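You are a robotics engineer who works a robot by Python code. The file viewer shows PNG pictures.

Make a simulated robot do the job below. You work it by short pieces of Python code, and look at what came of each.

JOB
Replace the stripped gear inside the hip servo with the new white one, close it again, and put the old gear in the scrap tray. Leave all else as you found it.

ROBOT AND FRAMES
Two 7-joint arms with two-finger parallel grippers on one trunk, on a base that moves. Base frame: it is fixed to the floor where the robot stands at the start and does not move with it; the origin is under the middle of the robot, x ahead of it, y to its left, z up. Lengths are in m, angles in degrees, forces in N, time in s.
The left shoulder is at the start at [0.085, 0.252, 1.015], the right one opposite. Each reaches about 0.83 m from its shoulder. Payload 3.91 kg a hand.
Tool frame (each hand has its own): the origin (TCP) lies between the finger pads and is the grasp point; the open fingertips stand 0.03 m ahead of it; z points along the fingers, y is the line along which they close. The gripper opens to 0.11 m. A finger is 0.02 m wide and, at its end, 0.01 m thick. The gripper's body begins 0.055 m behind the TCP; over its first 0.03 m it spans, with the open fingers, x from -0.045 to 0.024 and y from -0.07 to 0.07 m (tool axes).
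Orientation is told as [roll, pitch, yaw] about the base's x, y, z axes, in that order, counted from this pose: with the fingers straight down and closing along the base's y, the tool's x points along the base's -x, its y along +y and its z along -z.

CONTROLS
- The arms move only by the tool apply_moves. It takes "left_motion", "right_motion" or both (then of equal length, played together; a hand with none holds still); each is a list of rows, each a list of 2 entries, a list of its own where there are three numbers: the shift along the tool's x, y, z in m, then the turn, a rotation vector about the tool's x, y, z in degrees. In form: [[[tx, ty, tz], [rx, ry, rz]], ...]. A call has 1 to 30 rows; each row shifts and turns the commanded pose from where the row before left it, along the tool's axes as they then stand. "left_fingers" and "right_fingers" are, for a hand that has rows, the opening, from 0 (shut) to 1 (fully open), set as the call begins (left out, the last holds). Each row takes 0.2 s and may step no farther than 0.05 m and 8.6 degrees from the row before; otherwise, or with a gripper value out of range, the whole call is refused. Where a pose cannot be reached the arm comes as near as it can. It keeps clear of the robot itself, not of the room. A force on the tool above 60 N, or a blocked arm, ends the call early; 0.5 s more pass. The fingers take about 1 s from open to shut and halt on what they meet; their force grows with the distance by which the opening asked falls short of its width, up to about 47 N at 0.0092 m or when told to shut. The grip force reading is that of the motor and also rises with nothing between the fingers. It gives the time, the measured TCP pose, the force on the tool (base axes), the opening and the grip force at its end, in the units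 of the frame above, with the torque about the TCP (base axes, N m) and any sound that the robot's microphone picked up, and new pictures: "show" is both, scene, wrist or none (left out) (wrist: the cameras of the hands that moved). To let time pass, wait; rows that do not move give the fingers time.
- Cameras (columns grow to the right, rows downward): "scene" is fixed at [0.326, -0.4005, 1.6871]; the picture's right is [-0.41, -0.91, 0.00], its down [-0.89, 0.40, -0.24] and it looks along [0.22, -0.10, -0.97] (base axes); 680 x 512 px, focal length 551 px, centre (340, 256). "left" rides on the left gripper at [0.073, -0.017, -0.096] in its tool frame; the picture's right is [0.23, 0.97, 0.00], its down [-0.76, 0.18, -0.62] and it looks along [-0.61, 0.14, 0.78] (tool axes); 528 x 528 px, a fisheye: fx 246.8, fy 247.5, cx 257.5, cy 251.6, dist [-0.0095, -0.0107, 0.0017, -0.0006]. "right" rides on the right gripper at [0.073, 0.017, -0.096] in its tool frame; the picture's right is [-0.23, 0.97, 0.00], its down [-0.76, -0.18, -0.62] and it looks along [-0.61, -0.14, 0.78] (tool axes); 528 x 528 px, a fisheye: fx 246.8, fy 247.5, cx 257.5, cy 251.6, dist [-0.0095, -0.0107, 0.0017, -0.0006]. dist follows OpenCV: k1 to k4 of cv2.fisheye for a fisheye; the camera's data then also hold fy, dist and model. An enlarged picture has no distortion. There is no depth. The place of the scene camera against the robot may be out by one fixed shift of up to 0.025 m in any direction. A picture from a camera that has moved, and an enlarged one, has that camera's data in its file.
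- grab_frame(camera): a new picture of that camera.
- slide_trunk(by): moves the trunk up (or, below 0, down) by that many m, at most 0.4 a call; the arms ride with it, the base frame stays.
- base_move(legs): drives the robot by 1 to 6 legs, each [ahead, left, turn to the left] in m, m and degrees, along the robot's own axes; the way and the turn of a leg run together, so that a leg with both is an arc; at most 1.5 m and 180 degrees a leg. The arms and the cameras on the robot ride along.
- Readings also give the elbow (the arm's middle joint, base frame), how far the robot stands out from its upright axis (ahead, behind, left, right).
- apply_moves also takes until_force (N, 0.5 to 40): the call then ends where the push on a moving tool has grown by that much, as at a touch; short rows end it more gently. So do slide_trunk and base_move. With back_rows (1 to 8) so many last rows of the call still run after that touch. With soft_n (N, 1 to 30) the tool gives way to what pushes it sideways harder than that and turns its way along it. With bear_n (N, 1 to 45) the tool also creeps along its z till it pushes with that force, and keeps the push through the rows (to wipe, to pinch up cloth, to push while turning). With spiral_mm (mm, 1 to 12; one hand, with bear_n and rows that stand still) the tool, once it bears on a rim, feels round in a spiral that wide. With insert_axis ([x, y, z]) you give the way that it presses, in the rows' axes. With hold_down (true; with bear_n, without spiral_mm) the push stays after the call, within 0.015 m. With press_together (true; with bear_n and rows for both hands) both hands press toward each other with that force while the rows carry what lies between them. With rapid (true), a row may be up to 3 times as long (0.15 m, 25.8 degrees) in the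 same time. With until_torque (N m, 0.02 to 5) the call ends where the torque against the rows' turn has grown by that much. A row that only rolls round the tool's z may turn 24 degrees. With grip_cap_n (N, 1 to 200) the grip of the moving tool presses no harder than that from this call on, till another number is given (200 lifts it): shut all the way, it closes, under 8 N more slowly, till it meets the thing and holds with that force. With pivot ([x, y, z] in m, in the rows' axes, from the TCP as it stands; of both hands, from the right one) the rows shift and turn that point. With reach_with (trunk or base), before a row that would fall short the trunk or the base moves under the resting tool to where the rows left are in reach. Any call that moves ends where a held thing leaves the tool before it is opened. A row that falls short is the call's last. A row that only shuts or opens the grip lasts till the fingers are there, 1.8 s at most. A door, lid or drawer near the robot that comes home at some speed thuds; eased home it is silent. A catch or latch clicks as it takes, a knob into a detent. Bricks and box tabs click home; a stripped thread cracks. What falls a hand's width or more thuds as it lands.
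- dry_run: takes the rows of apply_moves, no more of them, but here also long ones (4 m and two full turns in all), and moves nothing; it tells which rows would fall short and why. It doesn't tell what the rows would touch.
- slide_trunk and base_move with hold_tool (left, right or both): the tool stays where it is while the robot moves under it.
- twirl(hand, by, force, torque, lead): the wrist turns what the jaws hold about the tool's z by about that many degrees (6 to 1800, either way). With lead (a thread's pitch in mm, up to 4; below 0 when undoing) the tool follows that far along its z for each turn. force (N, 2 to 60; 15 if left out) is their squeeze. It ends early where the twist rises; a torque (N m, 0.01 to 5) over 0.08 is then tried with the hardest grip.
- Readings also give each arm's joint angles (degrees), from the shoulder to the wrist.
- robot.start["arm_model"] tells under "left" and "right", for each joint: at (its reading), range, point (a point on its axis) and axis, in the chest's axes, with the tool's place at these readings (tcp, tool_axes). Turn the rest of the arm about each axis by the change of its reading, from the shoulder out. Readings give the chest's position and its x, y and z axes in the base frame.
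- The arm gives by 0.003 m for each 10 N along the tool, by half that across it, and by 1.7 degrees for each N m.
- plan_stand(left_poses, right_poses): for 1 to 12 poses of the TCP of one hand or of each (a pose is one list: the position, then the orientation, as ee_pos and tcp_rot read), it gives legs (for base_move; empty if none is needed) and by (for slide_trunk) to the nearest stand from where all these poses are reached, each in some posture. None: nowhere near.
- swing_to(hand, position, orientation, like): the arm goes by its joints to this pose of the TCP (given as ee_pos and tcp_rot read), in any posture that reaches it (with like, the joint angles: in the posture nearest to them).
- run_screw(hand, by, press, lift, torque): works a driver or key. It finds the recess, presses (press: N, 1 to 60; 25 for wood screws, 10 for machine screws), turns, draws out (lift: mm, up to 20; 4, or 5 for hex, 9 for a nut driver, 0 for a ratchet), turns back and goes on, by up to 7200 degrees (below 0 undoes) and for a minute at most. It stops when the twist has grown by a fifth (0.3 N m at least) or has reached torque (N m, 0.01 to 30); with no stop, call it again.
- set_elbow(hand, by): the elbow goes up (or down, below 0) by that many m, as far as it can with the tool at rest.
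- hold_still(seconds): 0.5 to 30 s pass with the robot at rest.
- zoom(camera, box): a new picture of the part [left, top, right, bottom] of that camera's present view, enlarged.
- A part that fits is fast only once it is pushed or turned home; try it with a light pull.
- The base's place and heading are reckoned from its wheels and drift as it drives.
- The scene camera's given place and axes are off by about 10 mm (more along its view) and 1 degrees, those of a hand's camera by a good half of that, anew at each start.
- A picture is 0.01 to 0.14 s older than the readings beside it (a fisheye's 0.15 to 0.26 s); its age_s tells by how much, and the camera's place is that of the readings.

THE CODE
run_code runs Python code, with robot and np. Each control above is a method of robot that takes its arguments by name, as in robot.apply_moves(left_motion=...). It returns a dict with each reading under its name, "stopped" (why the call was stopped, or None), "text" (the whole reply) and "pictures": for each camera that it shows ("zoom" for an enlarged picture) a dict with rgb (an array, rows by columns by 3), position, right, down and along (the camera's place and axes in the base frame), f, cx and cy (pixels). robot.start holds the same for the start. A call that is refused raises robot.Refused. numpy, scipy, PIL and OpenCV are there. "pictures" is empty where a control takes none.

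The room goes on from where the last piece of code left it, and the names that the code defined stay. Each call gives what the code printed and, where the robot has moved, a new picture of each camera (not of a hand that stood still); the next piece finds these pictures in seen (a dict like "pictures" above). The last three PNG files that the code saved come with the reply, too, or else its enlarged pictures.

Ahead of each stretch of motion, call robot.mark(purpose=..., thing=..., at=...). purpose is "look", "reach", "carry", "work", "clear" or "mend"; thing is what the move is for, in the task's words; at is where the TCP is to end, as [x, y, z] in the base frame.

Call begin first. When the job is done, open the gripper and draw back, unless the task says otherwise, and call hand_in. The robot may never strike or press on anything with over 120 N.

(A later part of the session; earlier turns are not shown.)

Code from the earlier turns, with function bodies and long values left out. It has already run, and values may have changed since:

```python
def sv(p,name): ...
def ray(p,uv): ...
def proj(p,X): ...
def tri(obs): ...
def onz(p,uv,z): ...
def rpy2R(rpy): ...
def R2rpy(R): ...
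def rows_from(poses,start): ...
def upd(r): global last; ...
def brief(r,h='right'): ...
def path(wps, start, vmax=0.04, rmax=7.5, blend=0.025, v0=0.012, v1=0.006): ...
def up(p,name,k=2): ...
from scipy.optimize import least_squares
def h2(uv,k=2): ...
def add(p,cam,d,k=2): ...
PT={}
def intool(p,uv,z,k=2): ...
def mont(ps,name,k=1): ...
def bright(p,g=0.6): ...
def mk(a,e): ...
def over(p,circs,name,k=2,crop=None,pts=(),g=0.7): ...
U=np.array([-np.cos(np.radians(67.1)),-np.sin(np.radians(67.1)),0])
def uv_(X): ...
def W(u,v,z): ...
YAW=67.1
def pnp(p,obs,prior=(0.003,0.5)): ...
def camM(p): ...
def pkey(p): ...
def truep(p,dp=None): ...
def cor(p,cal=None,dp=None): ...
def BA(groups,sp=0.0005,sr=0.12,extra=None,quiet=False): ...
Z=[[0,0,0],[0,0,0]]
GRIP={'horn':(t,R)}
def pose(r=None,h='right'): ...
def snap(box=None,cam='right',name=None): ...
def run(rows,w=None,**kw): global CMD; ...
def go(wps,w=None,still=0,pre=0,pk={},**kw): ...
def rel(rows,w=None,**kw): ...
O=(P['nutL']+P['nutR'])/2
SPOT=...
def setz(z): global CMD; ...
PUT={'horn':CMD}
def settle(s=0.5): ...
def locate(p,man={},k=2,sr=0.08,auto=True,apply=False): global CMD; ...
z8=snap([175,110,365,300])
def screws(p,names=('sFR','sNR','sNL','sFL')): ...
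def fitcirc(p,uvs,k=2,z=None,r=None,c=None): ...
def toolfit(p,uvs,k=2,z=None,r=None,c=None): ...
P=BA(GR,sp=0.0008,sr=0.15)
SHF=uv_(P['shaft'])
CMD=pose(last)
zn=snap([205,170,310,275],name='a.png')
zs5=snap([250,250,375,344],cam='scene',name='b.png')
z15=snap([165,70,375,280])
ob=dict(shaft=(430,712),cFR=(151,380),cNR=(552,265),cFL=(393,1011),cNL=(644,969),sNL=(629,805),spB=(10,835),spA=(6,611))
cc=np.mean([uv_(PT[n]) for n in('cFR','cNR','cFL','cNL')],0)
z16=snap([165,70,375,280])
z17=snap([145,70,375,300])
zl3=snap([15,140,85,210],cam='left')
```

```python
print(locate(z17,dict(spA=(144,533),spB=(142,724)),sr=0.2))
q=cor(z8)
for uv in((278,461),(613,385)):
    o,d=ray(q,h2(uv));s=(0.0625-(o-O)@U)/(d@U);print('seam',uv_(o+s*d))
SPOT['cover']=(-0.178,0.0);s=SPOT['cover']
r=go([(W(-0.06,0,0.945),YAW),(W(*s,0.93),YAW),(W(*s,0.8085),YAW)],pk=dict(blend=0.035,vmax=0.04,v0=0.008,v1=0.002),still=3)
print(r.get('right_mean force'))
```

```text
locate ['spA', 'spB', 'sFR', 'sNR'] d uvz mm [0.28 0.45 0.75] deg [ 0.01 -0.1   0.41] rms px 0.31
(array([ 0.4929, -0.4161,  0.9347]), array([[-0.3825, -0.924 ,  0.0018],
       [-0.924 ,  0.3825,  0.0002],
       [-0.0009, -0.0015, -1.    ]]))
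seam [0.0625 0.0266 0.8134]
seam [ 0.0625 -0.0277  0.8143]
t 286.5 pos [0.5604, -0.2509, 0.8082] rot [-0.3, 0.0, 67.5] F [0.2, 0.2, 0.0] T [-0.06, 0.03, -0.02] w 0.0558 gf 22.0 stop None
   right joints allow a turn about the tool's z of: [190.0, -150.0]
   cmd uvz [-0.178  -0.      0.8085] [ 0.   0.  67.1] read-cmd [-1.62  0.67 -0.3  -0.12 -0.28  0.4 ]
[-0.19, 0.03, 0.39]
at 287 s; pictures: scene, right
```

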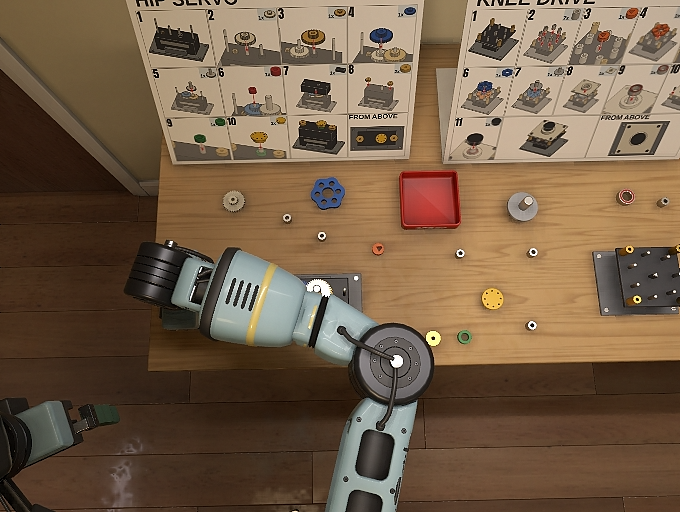

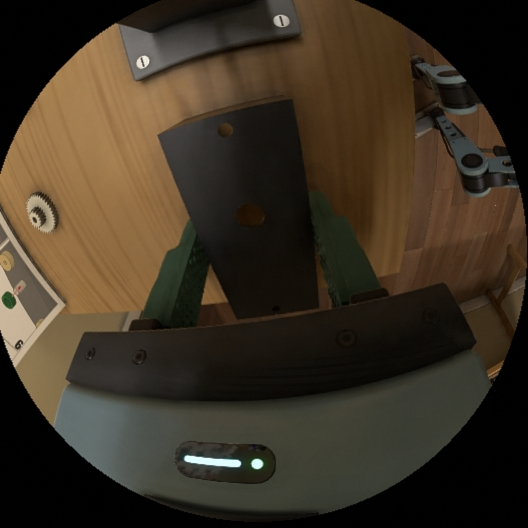

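```python
PUT['cover']=CMD;zcov=snap([145,70,375,300])
robot.mark(purpose='clear',thing='cover',at=list(W(*SPOT['cover'],0.86)))
r=rel([Z],w=0.07)
robot.mark(purpose='reach',thing='red spacer',at=list(W(-0.016,0,0.88)))
r=go([(W(*SPOT['cover'],0.92),YAW),(W(-0.016,0,0.925),YAW),(W(-0.016,0,0.912),YAW)],pk=dict(blend=0.035,vmax=0.045,v1=0.005),still=3)
z18=snap([165,60,375,270]);up(z18,'a.png')
z18b=snap([205,130,305,230]);up(z18b,'b.png')
zl4=snap([25,150,75,200],cam='left');up(zl4,'c.png')
```

```text
t 287.1 pos [0.5604, -0.2509, 0.8082] rot [-0.3, 0.0, 67.5] F [1.1, -0.2, -1.1] T [-0.01, 0.01, 0.0] w 0.0699 gf 0.0 stop None
   right joints allow a turn about the tool's z of: [190.0, -150.0]
   cmd uvz [-0.178  -0.      0.8085] [ 0.   0.  67.1] read-cmd [-1.62  0.67 -0.3  -0.12 -0.28  0.4 ]
t 290.1 pos [0.4977, -0.3998, 0.9116] rot [-0.3, 0.0, 67.5] F [0.3, 0.4, -0.3] T [0.03, -0.03, 0.0] w 0.0699 gf 0.2 stop None
   right joints allow a turn about the tool's z of: [200.0, -140.0]
   cmd uvz [-0.016  0.     0.912] [ 0.   0.  67.1] read-cmd [-1.29  1.   -0.4  -0.12 -0.28  0.4 ]
at 290 s; pictures: scene, right, a.png, b.png, c.png
```

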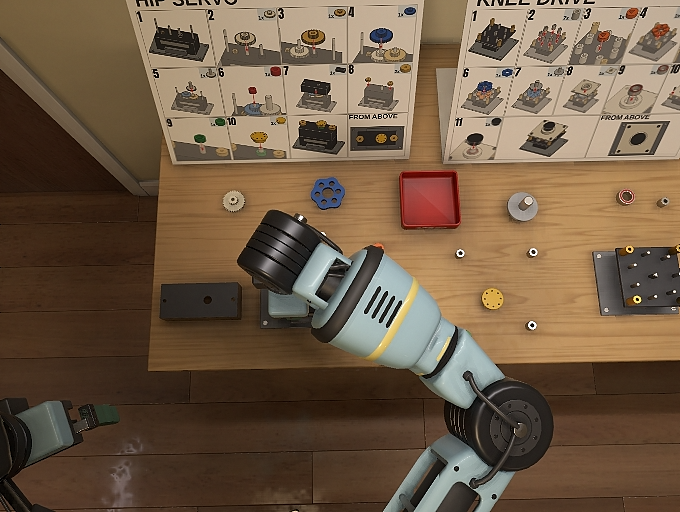

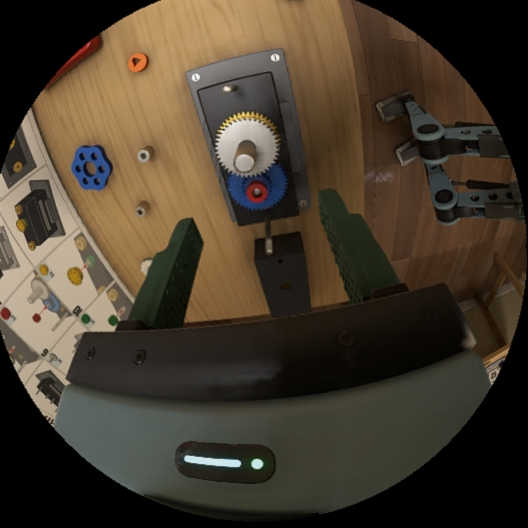

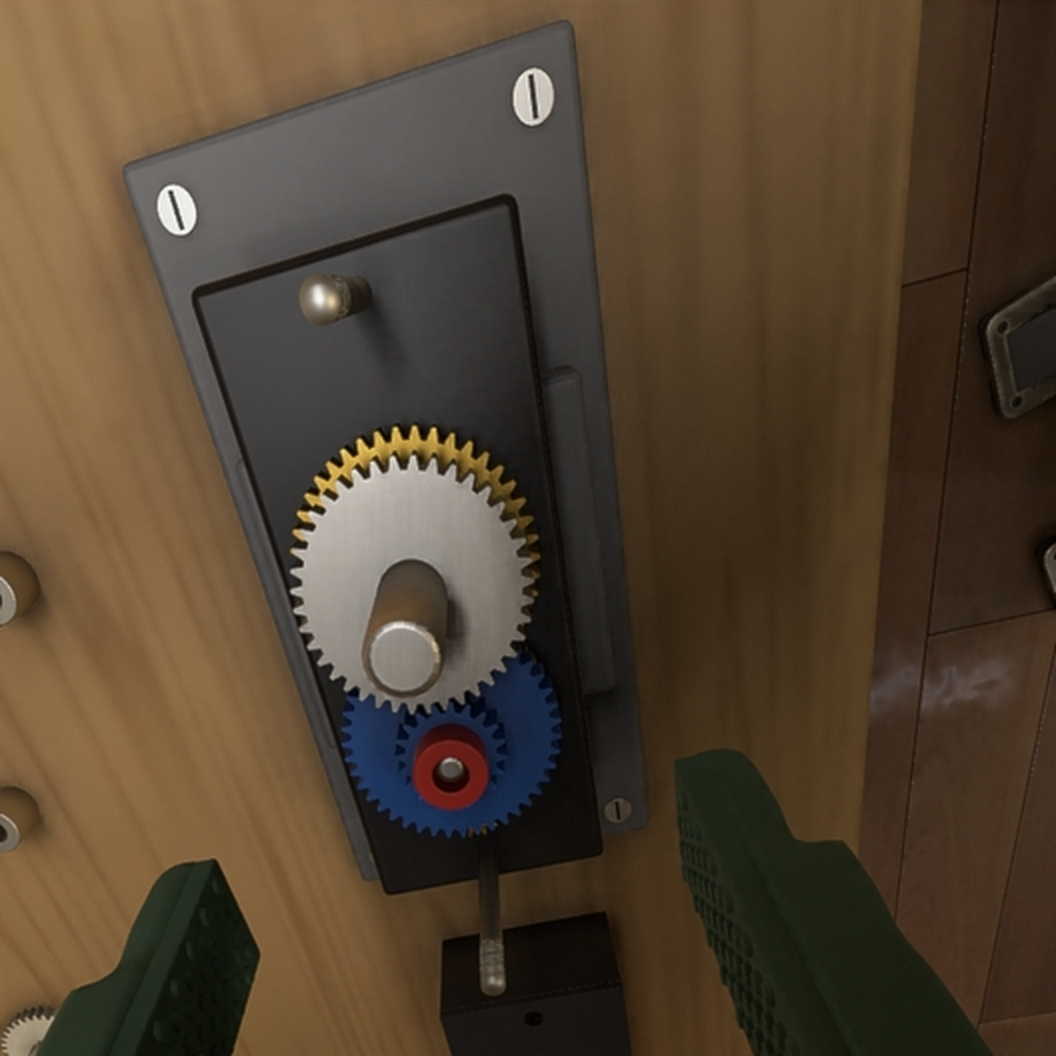

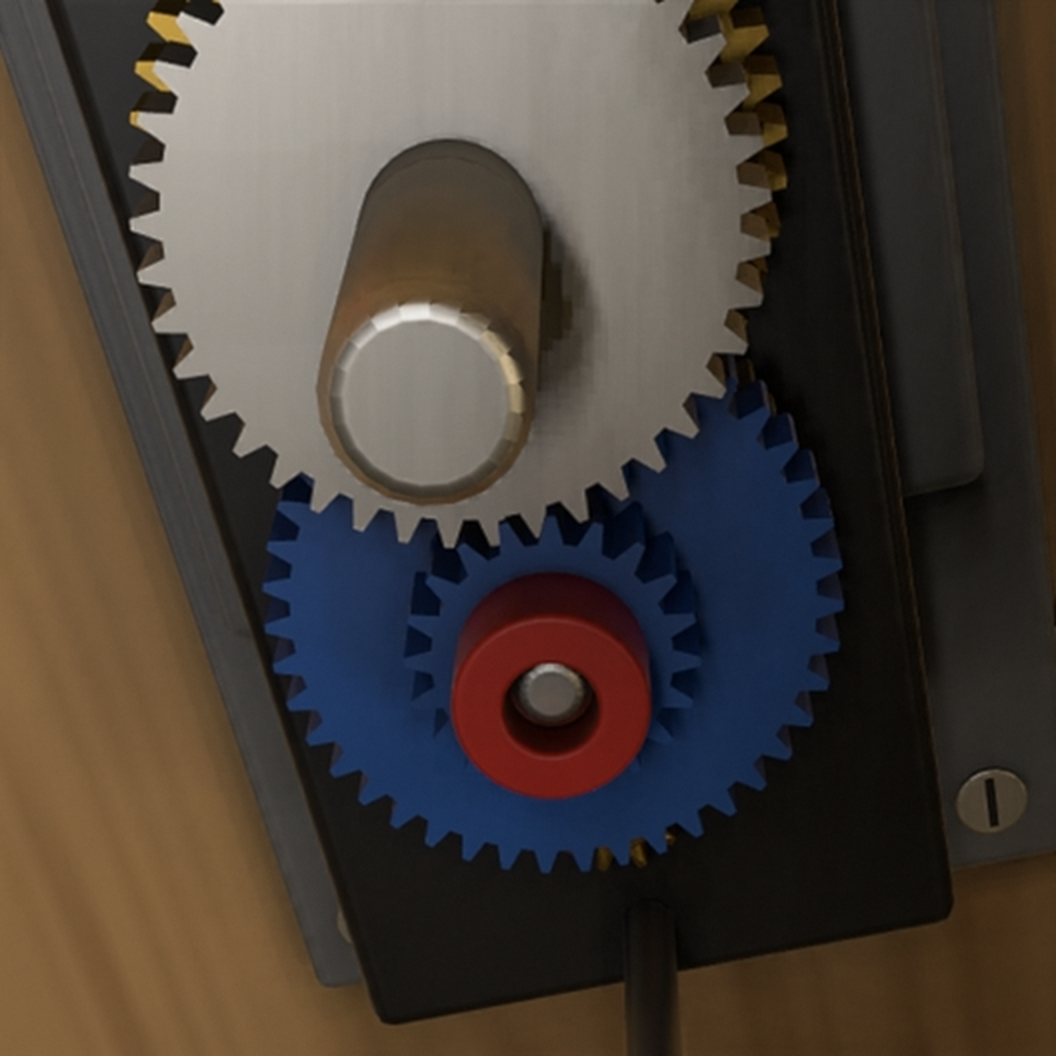

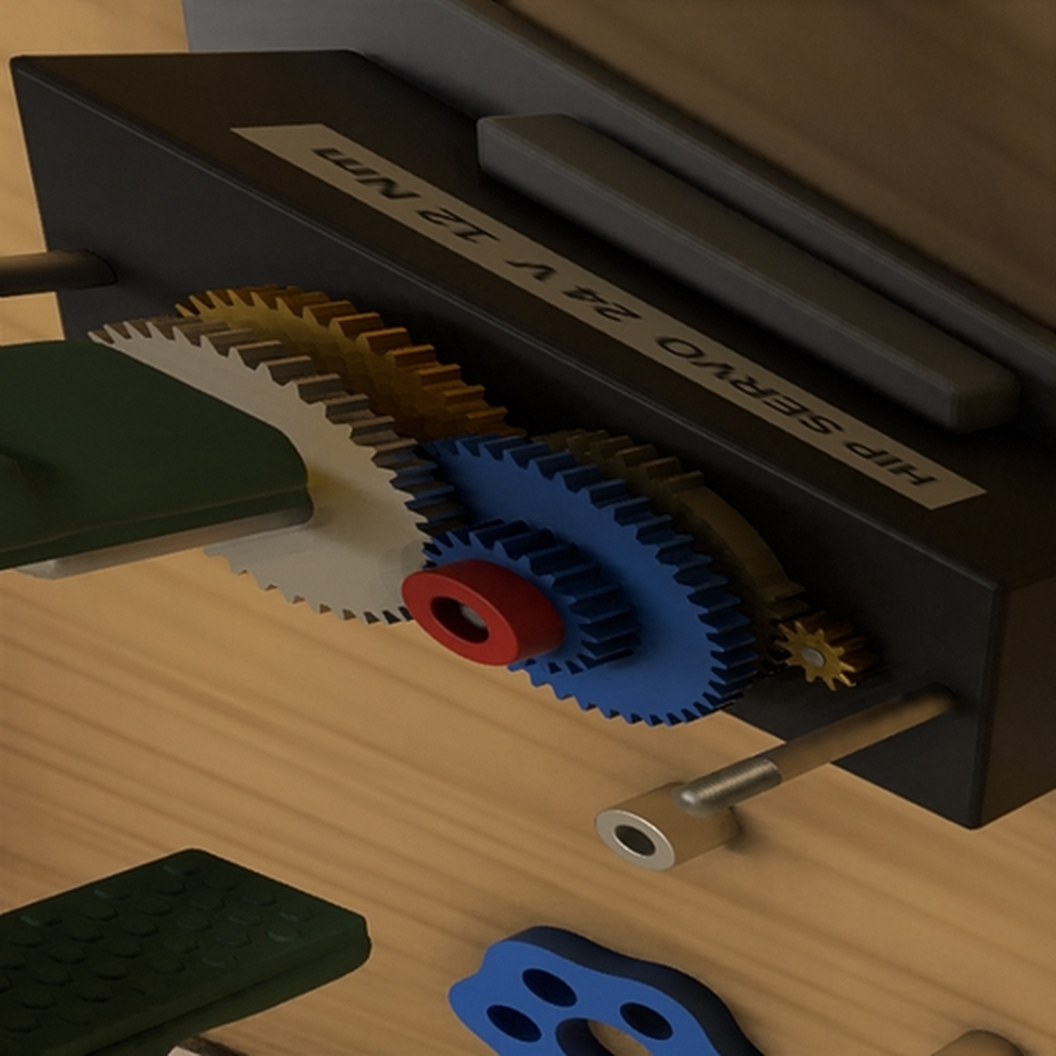

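```python
ob=dict(shaft=(403,658),sNL=(617,809))
tc=locate(z18,ob,sr=0.25,apply=True);z18b['tcp']=tc;print(uv_(CMD[0]),R2rpy(CMD[1]))
PT['studR']=tri([(cor(z18),h2((322,299))),(cor(z15),h2((354,392))),(cor(zs5),h2((514,214),1))])[0];print('studR',uv_(PT['studR']))
PT['studL']=tri([(cor(z18),h2((493,983))),(cor(z15),h2((512,999))),(cor(zs5),h2((114,221),1))])[0];print('studL',uv_(PT['studL']))
# left camera: shift-only refit from fixed points
def leftfix(p,ob,k=2):
    q=cor(p)
    def res(x):
        qq=dict(q);qq['position']=q['position']+x;return np.r_[np.concatenate([proj(qq,PT[n])-h2(uv,k) for n,uv in ob.items()]),x/0.003]
    s=least_squares(res,np.zeros(3),x_scale=0.001);qq=dict(q);qq['position']=q['position']+s.x;print('left shift',s.x*1000,s.fun[:-3].round(1));return qq
ql=leftfix(zl4,dict(spA=(634,840),studL=(690,797)))
for n,a,b in(('red top',(552,707),(461,619)),('pinA top',(553,692),(470,615))):
    X,e=tri([(cor(z18b),h2(a)),(ql,h2(b))]);print(n,uv_(X),e)
print('out',fitcirc(z18b,[(130,172),(130,222),(138,275),(153,326),(176,374),(203,416),(237,454),(275,486),(318,511),(360,530),(404,541),(449,547),(494,545),(538,535),(583,521),(623,499),(661,470),(695,435),(723,395),(746,350),(762,301),(768,249),(770,196),(763,144),(748,91)],c=SHF[:2]))
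```

```text
locate ['shaft', 'sNL', 'sFR', 'sNR'] d uvz mm [-0.34 -0.22 -0.53] deg [-0.06 -0.2   0.33] rms px 0.16
[-0.0163 -0.0002  0.9115] [-0.2082 -0.025  67.4289]
studR [ 0.0555 -0.0002  0.862 ]
studL [-0.0548  0.0001  0.8645]
left shift [ 0.9642 -0.3375 -1.0585] [ 3.4 -0.1 -2.5  0.1]
red top [-0.0162  0.0001  0.8495] [0.1, 0.1]
pinA top [-0.0159  0.0001  0.8478] [0.2, 0.2]
out (array([ 0.014 , -0.0002]), np.float64(0.8421959306073857), np.float64(0.02076300930704187), 0.069)
at 290 s; pictures: none, as the robot has not moved
```

```python
AX=np.array([-0.0161,0.0]);BX=np.array([0.014,-0.0002])
print('red top',fitcirc(z18b,[(453,705),(552,798),(651,712),(552,615),(481,640),(622,642),(480,770),(622,772)],c=AX))
print('red hole',fitcirc(z18b,[(503,708),(551,756),(600,710),(552,662)],z=0.8495))
print('red bottom',fitcirc(z18b,[(556,572),(500,588),(610,590)],c=AX,r=0.0065))
print('blue pinion',fitcirc(z18b,[(404,664),(407,624),(412,701),(433,736),(426,580),(459,546),(505,523),(551,516),(600,524),(643,545),(676,576),(695,617),(700,662),(693,705),(669,741)],c=AX))
print('blue wheel',fitcirc(z18b,[(267,549),(264,589),(266,630),(274,670),(287,708),(307,742),(331,775),(361,803),(393,826),(428,845),(467,859),(506,868),(546,872),(586,871),(624,865),(662,852),(697,836),(730,813),(760,786),(786,757),(807,724),(824,688),(835,649),(840,607),(838,565),(831,521),(817,480)],c=AX))
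print('brass wheel',fitcirc(z18,[(290,551),(296,513),(305,494),(314,477),(326,463),(341,449),(358,439),(377,431),(396,426),(415,425),(434,427),(453,433),(470,441),(487,452),(502,466),(514,482),(525,499),(533,518),(538,536),(541,556)],c=BX))
z18c=snap([205,105,295,195]);z18c['tcp']=CMD
over(z18b,[(W(*AX,0),0.0065,0.8495),(W(*AX,0),0.0065,0.8425)],'a.png')
```

```text
red top (array([-0.0161,  0.    ]), np.float64(1.0003012669688507), np.float64(0.0717461536033463), 0.0)
red hole (array([-0.0163,  0.0001]), 0.8495, np.float64(0.0035055822745241974), 0.076)
red bottom (array([-0.0161,  0.    ]), np.float64(0.8412933979928208), 0.0065, 0.035)
blue pinion (array([-0.0161,  0.    ]), np.float64(1.0003012669787563), np.float64(0.07174615360836215), 0.0)
blue wheel (array([-0.0161,  0.    ]), np.float64(1.0003012669839784), np.float64(0.07174615361054339), 0.0)
brass wheel (array([ 0.014 , -0.0002]), np.float64(0.8274044371117003), np.float64(0.02310989442059076), 0.085)
at 290 s; pictures: a.png
```

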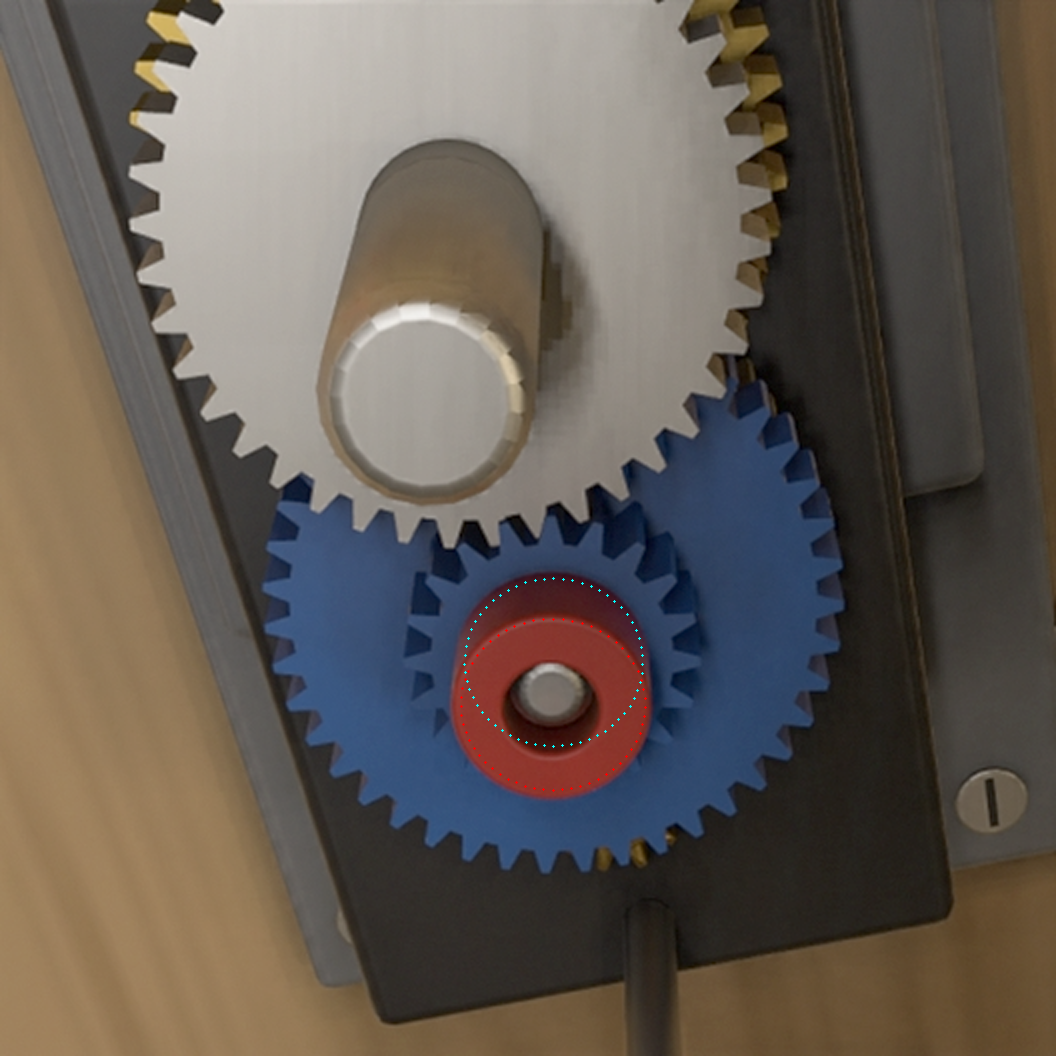

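```python
def fitcirc(p,uvs,k=2,z=None,r=None,c=None,zi=0.84):
    q=cor(p);ry=[ray(q,h2(uv,k)) for uv in uvs];zc=q['position'][2]
    def un(x): return (np.array(c) if c is not None else x[:2]),(z if z is not None else x[2]),(r if r is not None else x[3])
    def res(x):
        cc,zz,rr=un(x);pts=np.array([uv_(o+d*(zz-o[2])/d[2])[:2] for o,d in ry]);return np.r_[(np.linalg.norm(pts-cc,axis=1)-rr)*1e4*(zc-z0)/(zc-zz),(x-x0)*1e-2]
    z0=z if z is not None else zi
    pts=np.array([uv_(o+d*(z0-o[2])/d[2])[:2] for o,d in ry]);x0=np.r_[pts.mean(0),z0,np.linalg.norm(pts-pts.mean(0),axis=1).mean()]
    s=least_squares(res,x0,x_scale=0.001);cc,zz,rr=un(s.x)
    pts=np.array([uv_(o+d*(zz-o[2])/d[2])[:2] for o,d in ry])-cc
    return dict(c=np.round(cc,5),z=round(float(zz),5),r=round(float(rr),5),rms=round(float(np.sqrt(np.mean(s.fun[:-4]**2))/10),3),ang=np.round(np.degrees(np.arctan2(pts[:,1],pts[:,0])),1))
print('red top',fitcirc(z18b,[(453,705),(552,798),(651,712),(552,615),(481,640),(622,642),(480,770),(622,772)],c=AX))
print('red bottom',fitcirc(z18b,[(556,572),(500,588),(610,590)],c=AX,r=0.007))
print('blue pinion',fitcirc(z18b,[(433,736),(412,701),(404,664),(407,624),(426,580),(459,546),(505,523),(551,516),(600,524),(643,545),(676,576),(695,617),(700,662),(693,705),(669,741)],c=AX))
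print('blue wheel',fitcirc(z18b,[(267,549),(264,589),(266,630),(274,670),(287,708),(307,742),(331,775),(361,803),(393,826),(428,845),(467,859),(506,868),(546,872),(586,871),(624,865),(662,852),(697,836),(730,813),(760,786),(786,757),(807,724),(824,688),(835,649),(840,607),(838,565),(831,521),(817,480)],c=AX))
print('out',fitcirc(z18b,[(130,172),(130,222),(138,275),(153,326),(176,374),(203,416),(237,454),(275,486),(318,511),(360,530),(404,541),(449,547),(494,545),(538,535),(583,521),(623,499),(661,470),(695,435),(723,395),(746,350),(762,301),(768,249),(770,196),(763,144),(748,91)],c=BX))
print('brass wheel',fitcirc(z18,[(296,513),(305,494),(314,477),(326,463),(341,449),(358,439),(377,431),(396,426),(415,425),(434,427),(453,433),(470,441),(487,452),(502,466),(514,482),(525,499),(533,518),(538,536),(541,556)],c=BX))
```

```text
red top {'c': array([-0.0161,  0.    ]), 'z': 0.84992, 'r': 0.00699, 'rms': 0.069, 'ang': array([  74.7,  166.5, -104.8,  -12.7,   31. ,  -56.9,  119.2, -147.4])}
red bottom {'c': array([-0.0161,  0.    ]), 'z': 0.84269, 'r': 0.007, 'rms': 0.027, 'ang': array([-14.6,  20.1, -48.3])}
blue pinion {'c': array([-0.0161,  0.    ]), 'z': 0.84199, 'r': 0.01086, 'rms': 0.087, 'ang': array([ 110.6,   93.9,   78.4,   62.1,   43.1,   24.7,    5.3,  -12.1,  -30.8,  -49. ,  -66.6,  -84.6, -103.3, -121.4, -139.3])}
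blue wheel {'c': array([-0.0161,  0.    ]), 'z': 0.83439, 'r': 0.02179, 'rms': 0.162, 'ang': array([  62.9,   71.1,   79.6,   88.1,   96.5,  104.8,  113.5,  122.2,  130.6,  139.1,  148. ,  156.6,  165.2,  173.8, -177.9, -169.3, -161. ,
       -152.3, -143.5, -135.1, -126.6, -118.1, -109.5, -100.5,  -91.8,  -82.7,  -74. ])}
out {'c': array([ 0.014 , -0.0002]), 'z': 0.84214, 'r': 0.02076, 'rms': 0.078, 'ang': array([  66.1,   74.5,   83.5,   92.6,  101.9,  110.7,  119.9,  129. ,  138.4,  147.2,  155.9,  164.8,  173.6, -177.5, -168.3, -159.5, -150.3,
       -141.2, -132.2, -123.1, -114. , -105. ,  -96. ,  -87.2,  -78.2])}
brass wheel {'c': array([ 0.014 , -0.0002]), 'z': 0.82741, 'r': 0.02311, 'rms': 0.081, 'ang': array([ 51.7,  42.9,  35. ,  27.3,  18.8,  10.5,   1.9,  -6.3, -14.2, -22.1, -30.3, -38. , -46.3, -54.7, -62.8, -71.1, -79.5, -87.2, -95.7])}
at 290 s; pictures: none, as the robot has not moved
```

```python
robot.mark(purpose='reach',thing='red spacer',at=list(W(*AX,0.8755)))
r=go([(W(*AX,0.8755),YAW)],w=0.026,pk=dict(v0=0.006,v1=0.003),still=1)
r=rel([Z,Z,Z],w=0,grip_cap_n=18)
z19=snap([165,60,375,270]);tc=locate(z19,sr=0.1);up(z19,'a.png')
z19b=snap([215,175,300,260]);up(z19b,'b.png')
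```

```text
t 291.6 pos [0.4975, -0.4004, 0.8765] rot [-0.1, 0.1, 67.1] F [0.7, 0.3, 0.0] T [0.02, 0.02, -0.03] w 0.0395 gf 0.0 stop None
   right joints allow a turn about the tool's z of: [200.0, -140.0]
   cmd uvz [-0.0161  0.      0.8755] [ 0.   0.  67.1] read-cmd [-1.53  0.31  1.   -0.13 -0.05  0.  ]
t 293.8 pos [0.4975, -0.4004, 0.8764] rot [-0.1, 0.1, 67.1] F [0.5, -0.2, 0.2] T [0.0, -0.01, 0.01] w 0.0132 gf 13.7 stop None
   right joints allow a turn about the tool's z of: [200.0, -140.0]
   cmd uvz [-0.0161  0.      0.8755] [ 0.   0.  67.1] read-cmd [-1.53  0.31  0.9  -0.13 -0.05  0.  ]
locate ['sFR', 'sNR'] d uvz mm [ 0.28 -0.23 -0.16] deg [-0.   -0.   -0.05] rms px 0.17
at 294 s; pictures: scene, right, a.png, b.png
```

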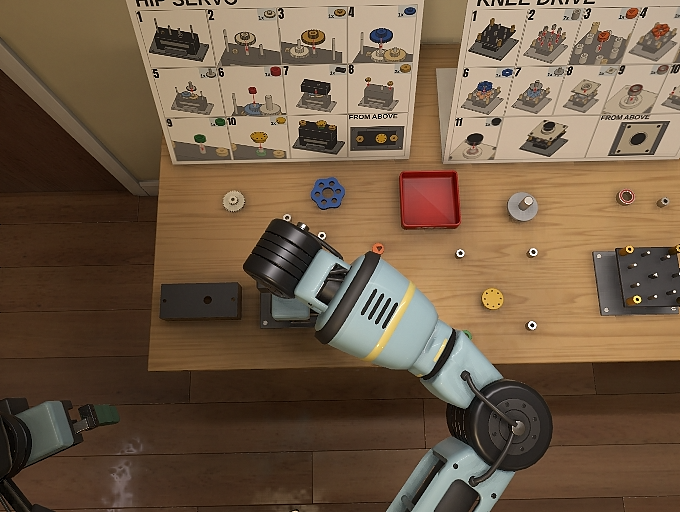

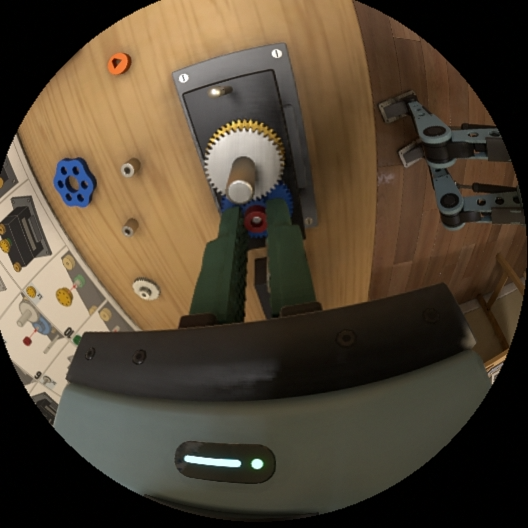

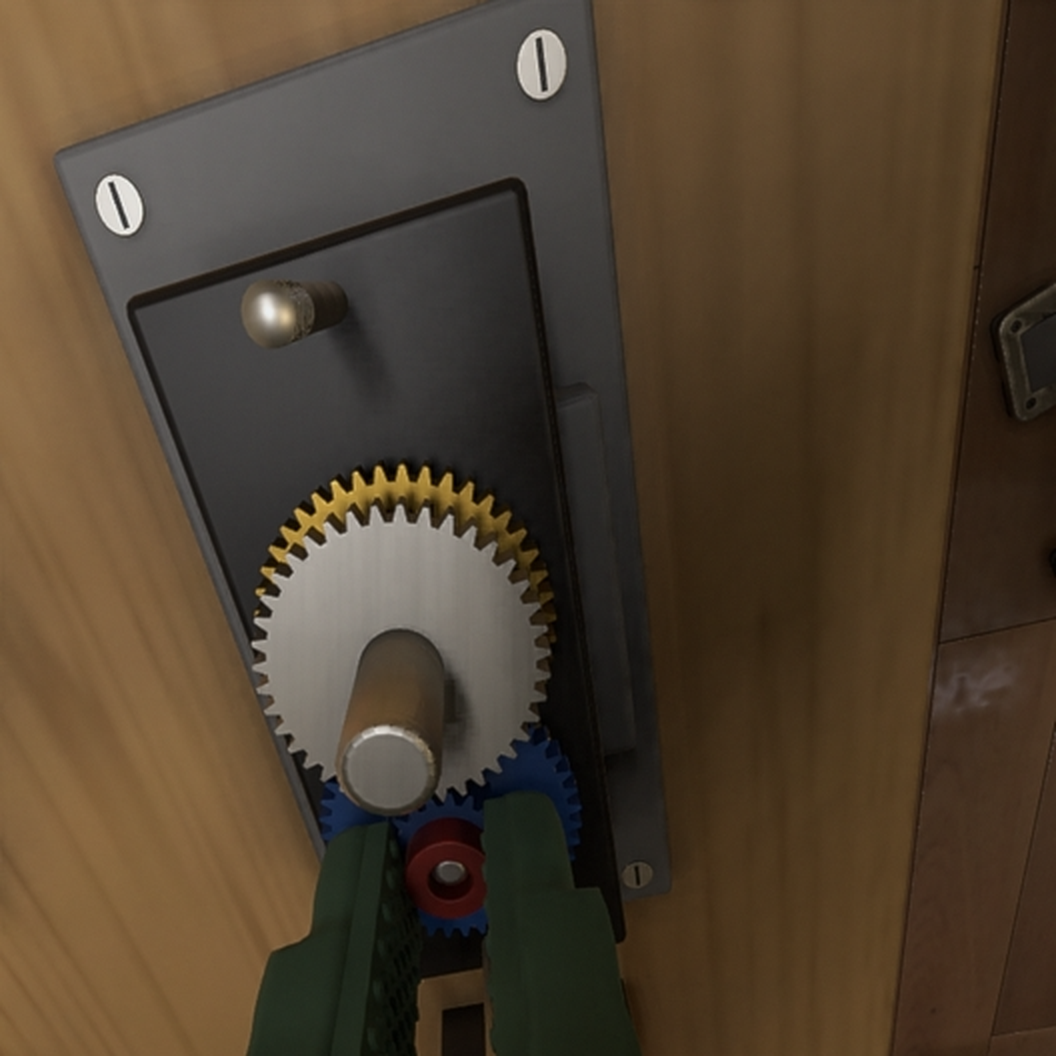

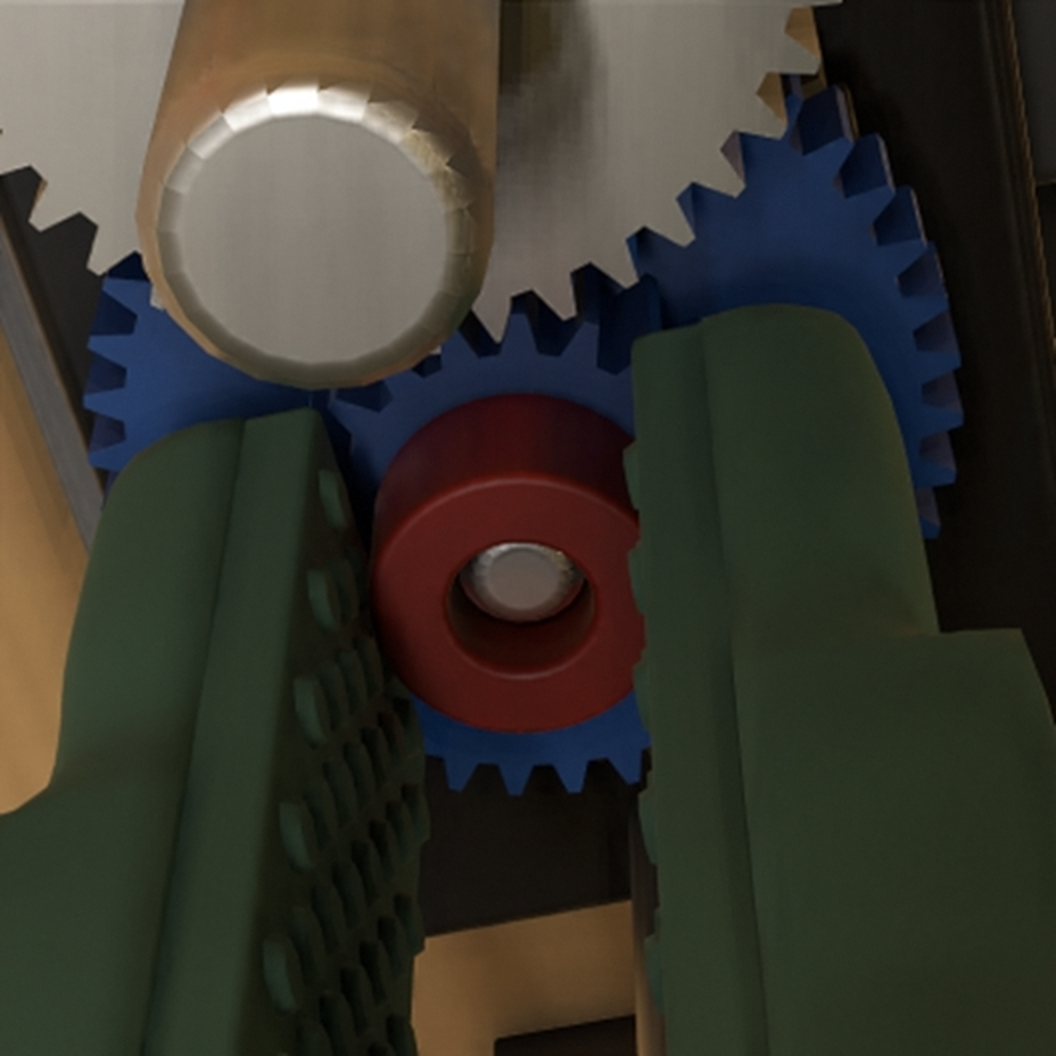

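```python
CMD=locate(z19,dict(shaft=(389,772),sNL=(637,875)),sr=0.15);GRIP['spacer']=CMD;z19b['tcp']=CMD
print(uv_(CMD[0]),toolfit(z19b,[(372,600),(520,476),(420,510),(610,500),(520,732),(420,698),(610,702)],r=0.007))
s=SPOT['spacer']
robot.mark(purpose='carry',thing='red spacer to the table',at=list(W(*s,0.791)))
t=CMD[0]
r=go([(t+[0,0,0.05],YAW),(W(0.11,0.035,0.922),YAW),(W(*s,0.87),YAW),(W(*s,0.7912),YAW)],pk=dict(blend=0.02,vmax=0.045,v0=0.002,v1=0.002),still=3)
print(r.get('right_mean force'))
zsp=snap([215,175,300,260],name='a.png');zs6=snap([260,255,370,338],cam='scene',name='b.png')
```

```text
locate ['shaft', 'sNL', 'sFR', 'sNR'] d uvz mm [ 0.25  0.04 -0.25] deg [ 0.02  0.11 -0.07] rms px 0.16
[-0.0159  0.      0.8752] (array([-1.76, -0.6 , 28.34,  7.  ]), 0.076)
t 297.0 pos [0.4747, -0.5972, 0.7916] rot [-0.1, 0.1, 67.1] F [1.1, 0.6, -0.6] T [0.03, 0.02, -0.02] w 0.0131 gf 18.0 stop None
   right joints allow a turn about the tool's z of: [230.0, -100.0]
   cmd uvz [0.175  0.055  0.7912] [ 0.   0.  67.1] read-cmd [-0.63  0.95  0.4  -0.13 -0.05  0.  ]
[0.08, 0.19, 0.28]
at 297 s; pictures: scene, right, a.png, b.png
```

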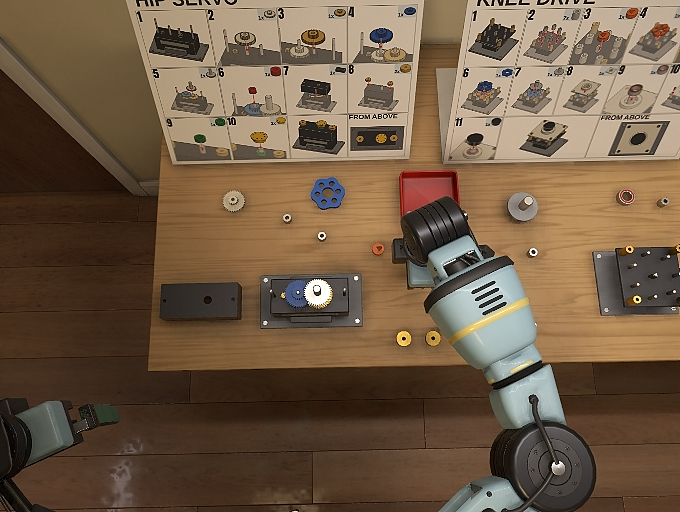

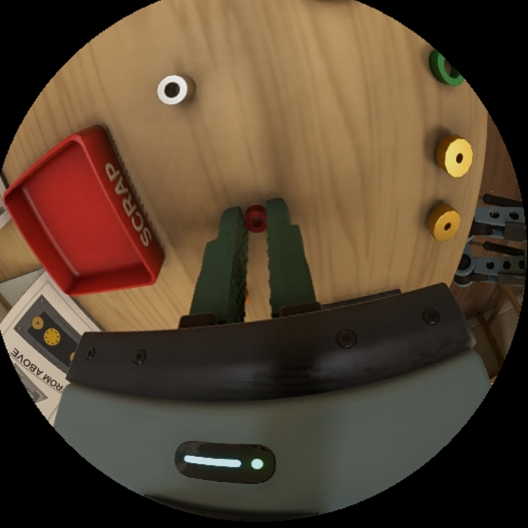

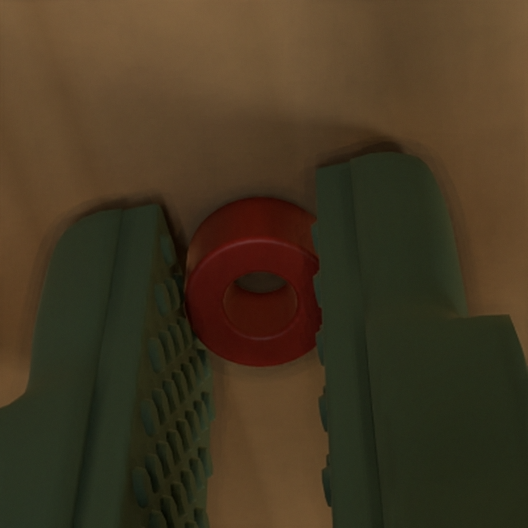

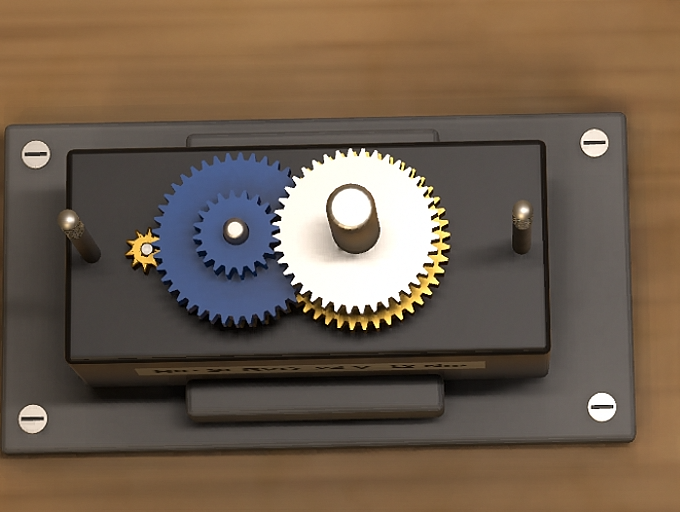

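```python
PUT['spacer']=CMD
robot.mark(purpose='clear',thing='red spacer',at=list(W(*SPOT['spacer'],0.83)))
r=rel([Z],w=0.026,grip_cap_n=200)
robot.mark(purpose='reach',thing='output gear',at=list(W(*BX,0.88)))
r=go([(W(*SPOT['spacer'],0.88),YAW),(W(0.10,0.03,0.925),YAW),(W(*BX,0.925),YAW),(W(*BX,0.88),YAW)],pk=dict(blend=0.03,vmax=0.045,v1=0.004),still=3)
z20=snap([165,70,375,280]);tc=locate(z20,sr=0.1)
over(z20,[(P['shaft'],0.0048,0.8737),(W(*BX,0),0.0208,0.8422)],'a.png',pts=[PT[n] for n in('sFR','sNR','sNL','spA','spB','studR')])
```

```text
t 297.6 pos [0.4747, -0.5972, 0.7917] rot [-0.1, 0.1, 67.1] F [0.3, 0.4, -0.3] T [0.04, 0.01, 0.0] w 0.026 gf 0.0 stop None
   right joints allow a turn about the tool's z of: [230.0, -100.0]
   cmd uvz [0.175  0.055  0.7912] [ 0.   0.  67.1] read-cmd [-0.63  0.95  0.5  -0.13 -0.05  0.  ]
t 300.3 pos [0.4847, -0.4273, 0.8801] rot [-0.1, 0.1, 67.1] F [-0.7, -0.4, -0.3] T [-0.04, -0.02, -0.01] w 0.026 gf 0.0 stop None
   right joints allow a turn about the tool's z of: [200.0, -130.0]
   cmd uvz [ 0.014  -0.0002  0.88  ] [ 0.   0.  67.1] read-cmd [-2.43  1.06  0.1  -0.13 -0.05  0.  ]
locate ['sFR', 'sNR'] d uvz mm [ 0.25 -0.02  0.55] deg [-0.    0.   -0.03] rms px 0.14
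at 300 s; pictures: scene, right, a.png
```

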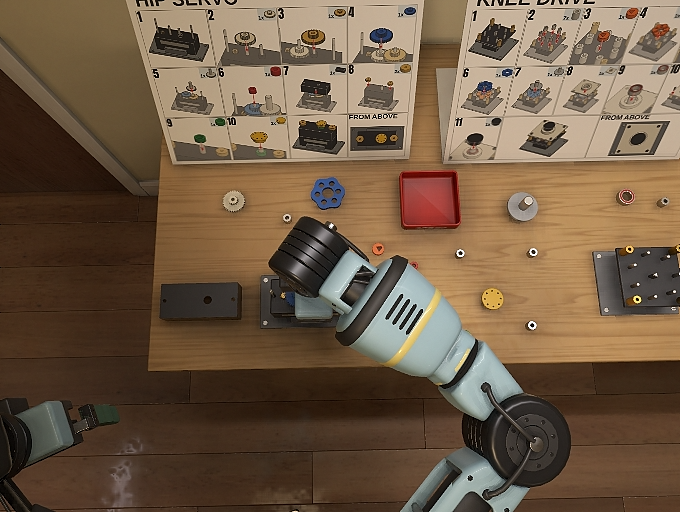

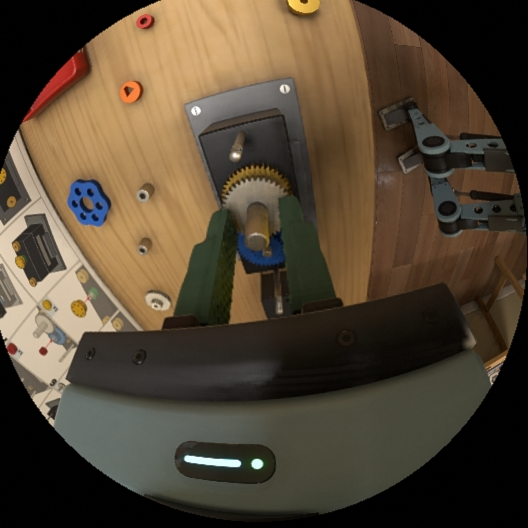

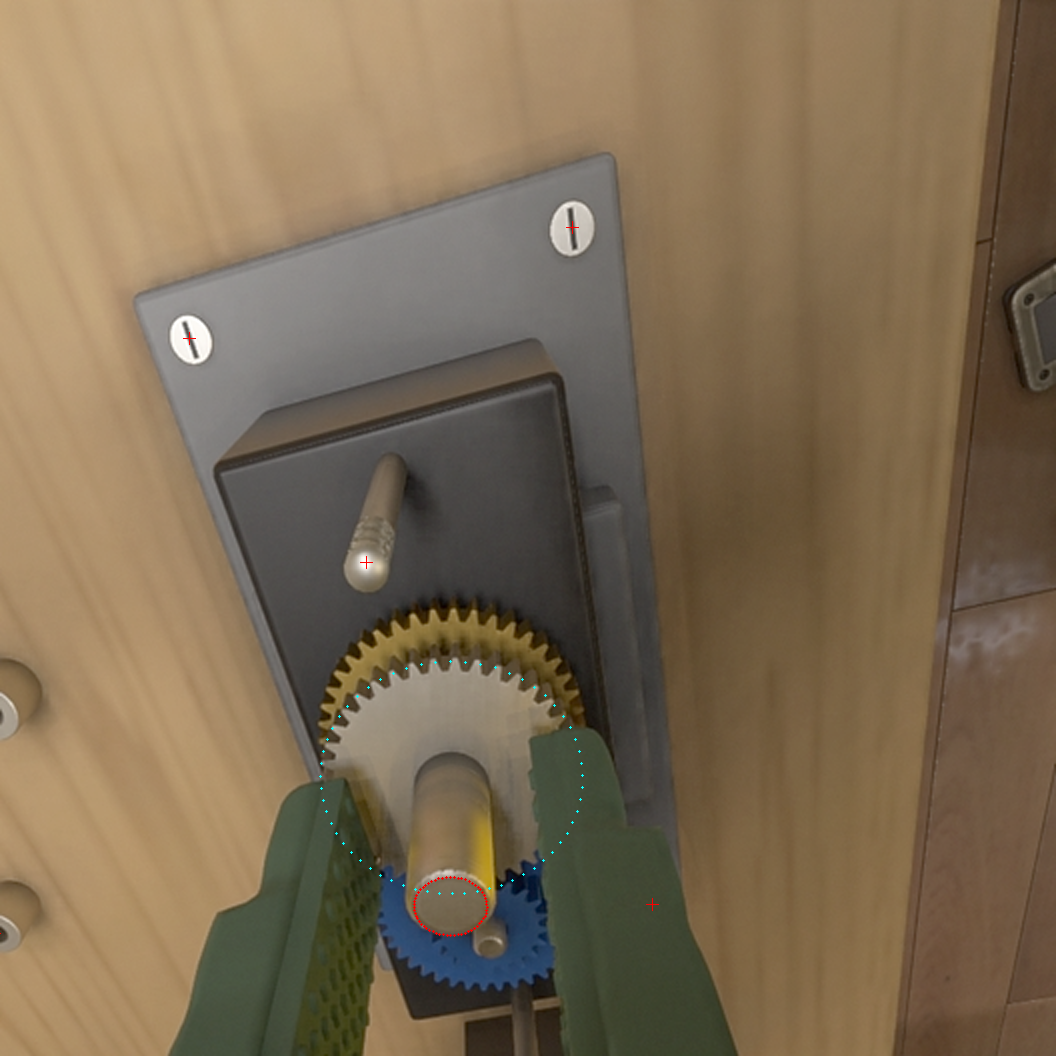

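```python
r=rel([Z,Z,Z],w=0,grip_cap_n=25)
z21=snap([165,70,375,280]);CMD=locate(z21,dict(shaft=(451,906)),sr=0.15);GRIP['out']=CMD;print(uv_(CMD[0]),R2rpy(CMD[1]))
z21b=snap([205,150,315,260]);up(z21b,'a.png')
robot.mark(purpose='carry',thing='output gear: lift it off and set it on the table',at=list(W(*SPOT['out'],0.802)))
r=rel([(0,0,-0.002),(0,0,-0.003)]+[(0,0,-0.005)]*7,until_force=8)
settle()
z22=snap([205,150,315,260]);up(z22,'b.png')
zl5=snap([10,140,80,210],cam='left');up(zl5,'c.png')
```

```text
t 301.9 pos [0.4846, -0.4274, 0.8801] rot [-0.1, 0.1, 67.1] F [0.2, -0.2, -0.4] T [0.02, 0.0, 0.0] w 0.011 gf 23.8 stop None
   right joints allow a turn about the tool's z of: [200.0, -130.0]
   cmd uvz [ 0.014  -0.0002  0.88  ] [ 0.   0.  67.1] read-cmd [-2.53  0.96  0.1  -0.13 -0.05  0.  ]
locate ['shaft', 'sFR', 'sNR'] d uvz mm [ 0.5  -0.01  0.8 ] deg [-0.01  0.04 -0.07] rms px 0.12
[ 0.0145 -0.0002  0.8808] [ 0.0298  0.0205 67.0297]
t 304.2 pos [0.4856, -0.4288, 0.9211] rot [-0.1, 0.1, 67.1] F [-0.2, -0.1, -0.4] T [0.02, -0.02, -0.01] w 0.011 gf 23.3 stop None
   right joints allow a turn about the tool's z of: [200.0, -130.0]
   cmd uvz [ 0.0145 -0.0002  0.9208] [ 0.0298  0.0205 67.0297] read-cmd [-1.35  0.01  0.3  -0.12 -0.09  0.07]
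F [-0.3, -0.4, -0.5] T [-0.05, 0.02, -0.02] [0.4857, -0.4289, 0.921] w 0.011
at 305 s; pictures: scene, right, a.png, b.png, c.png
```

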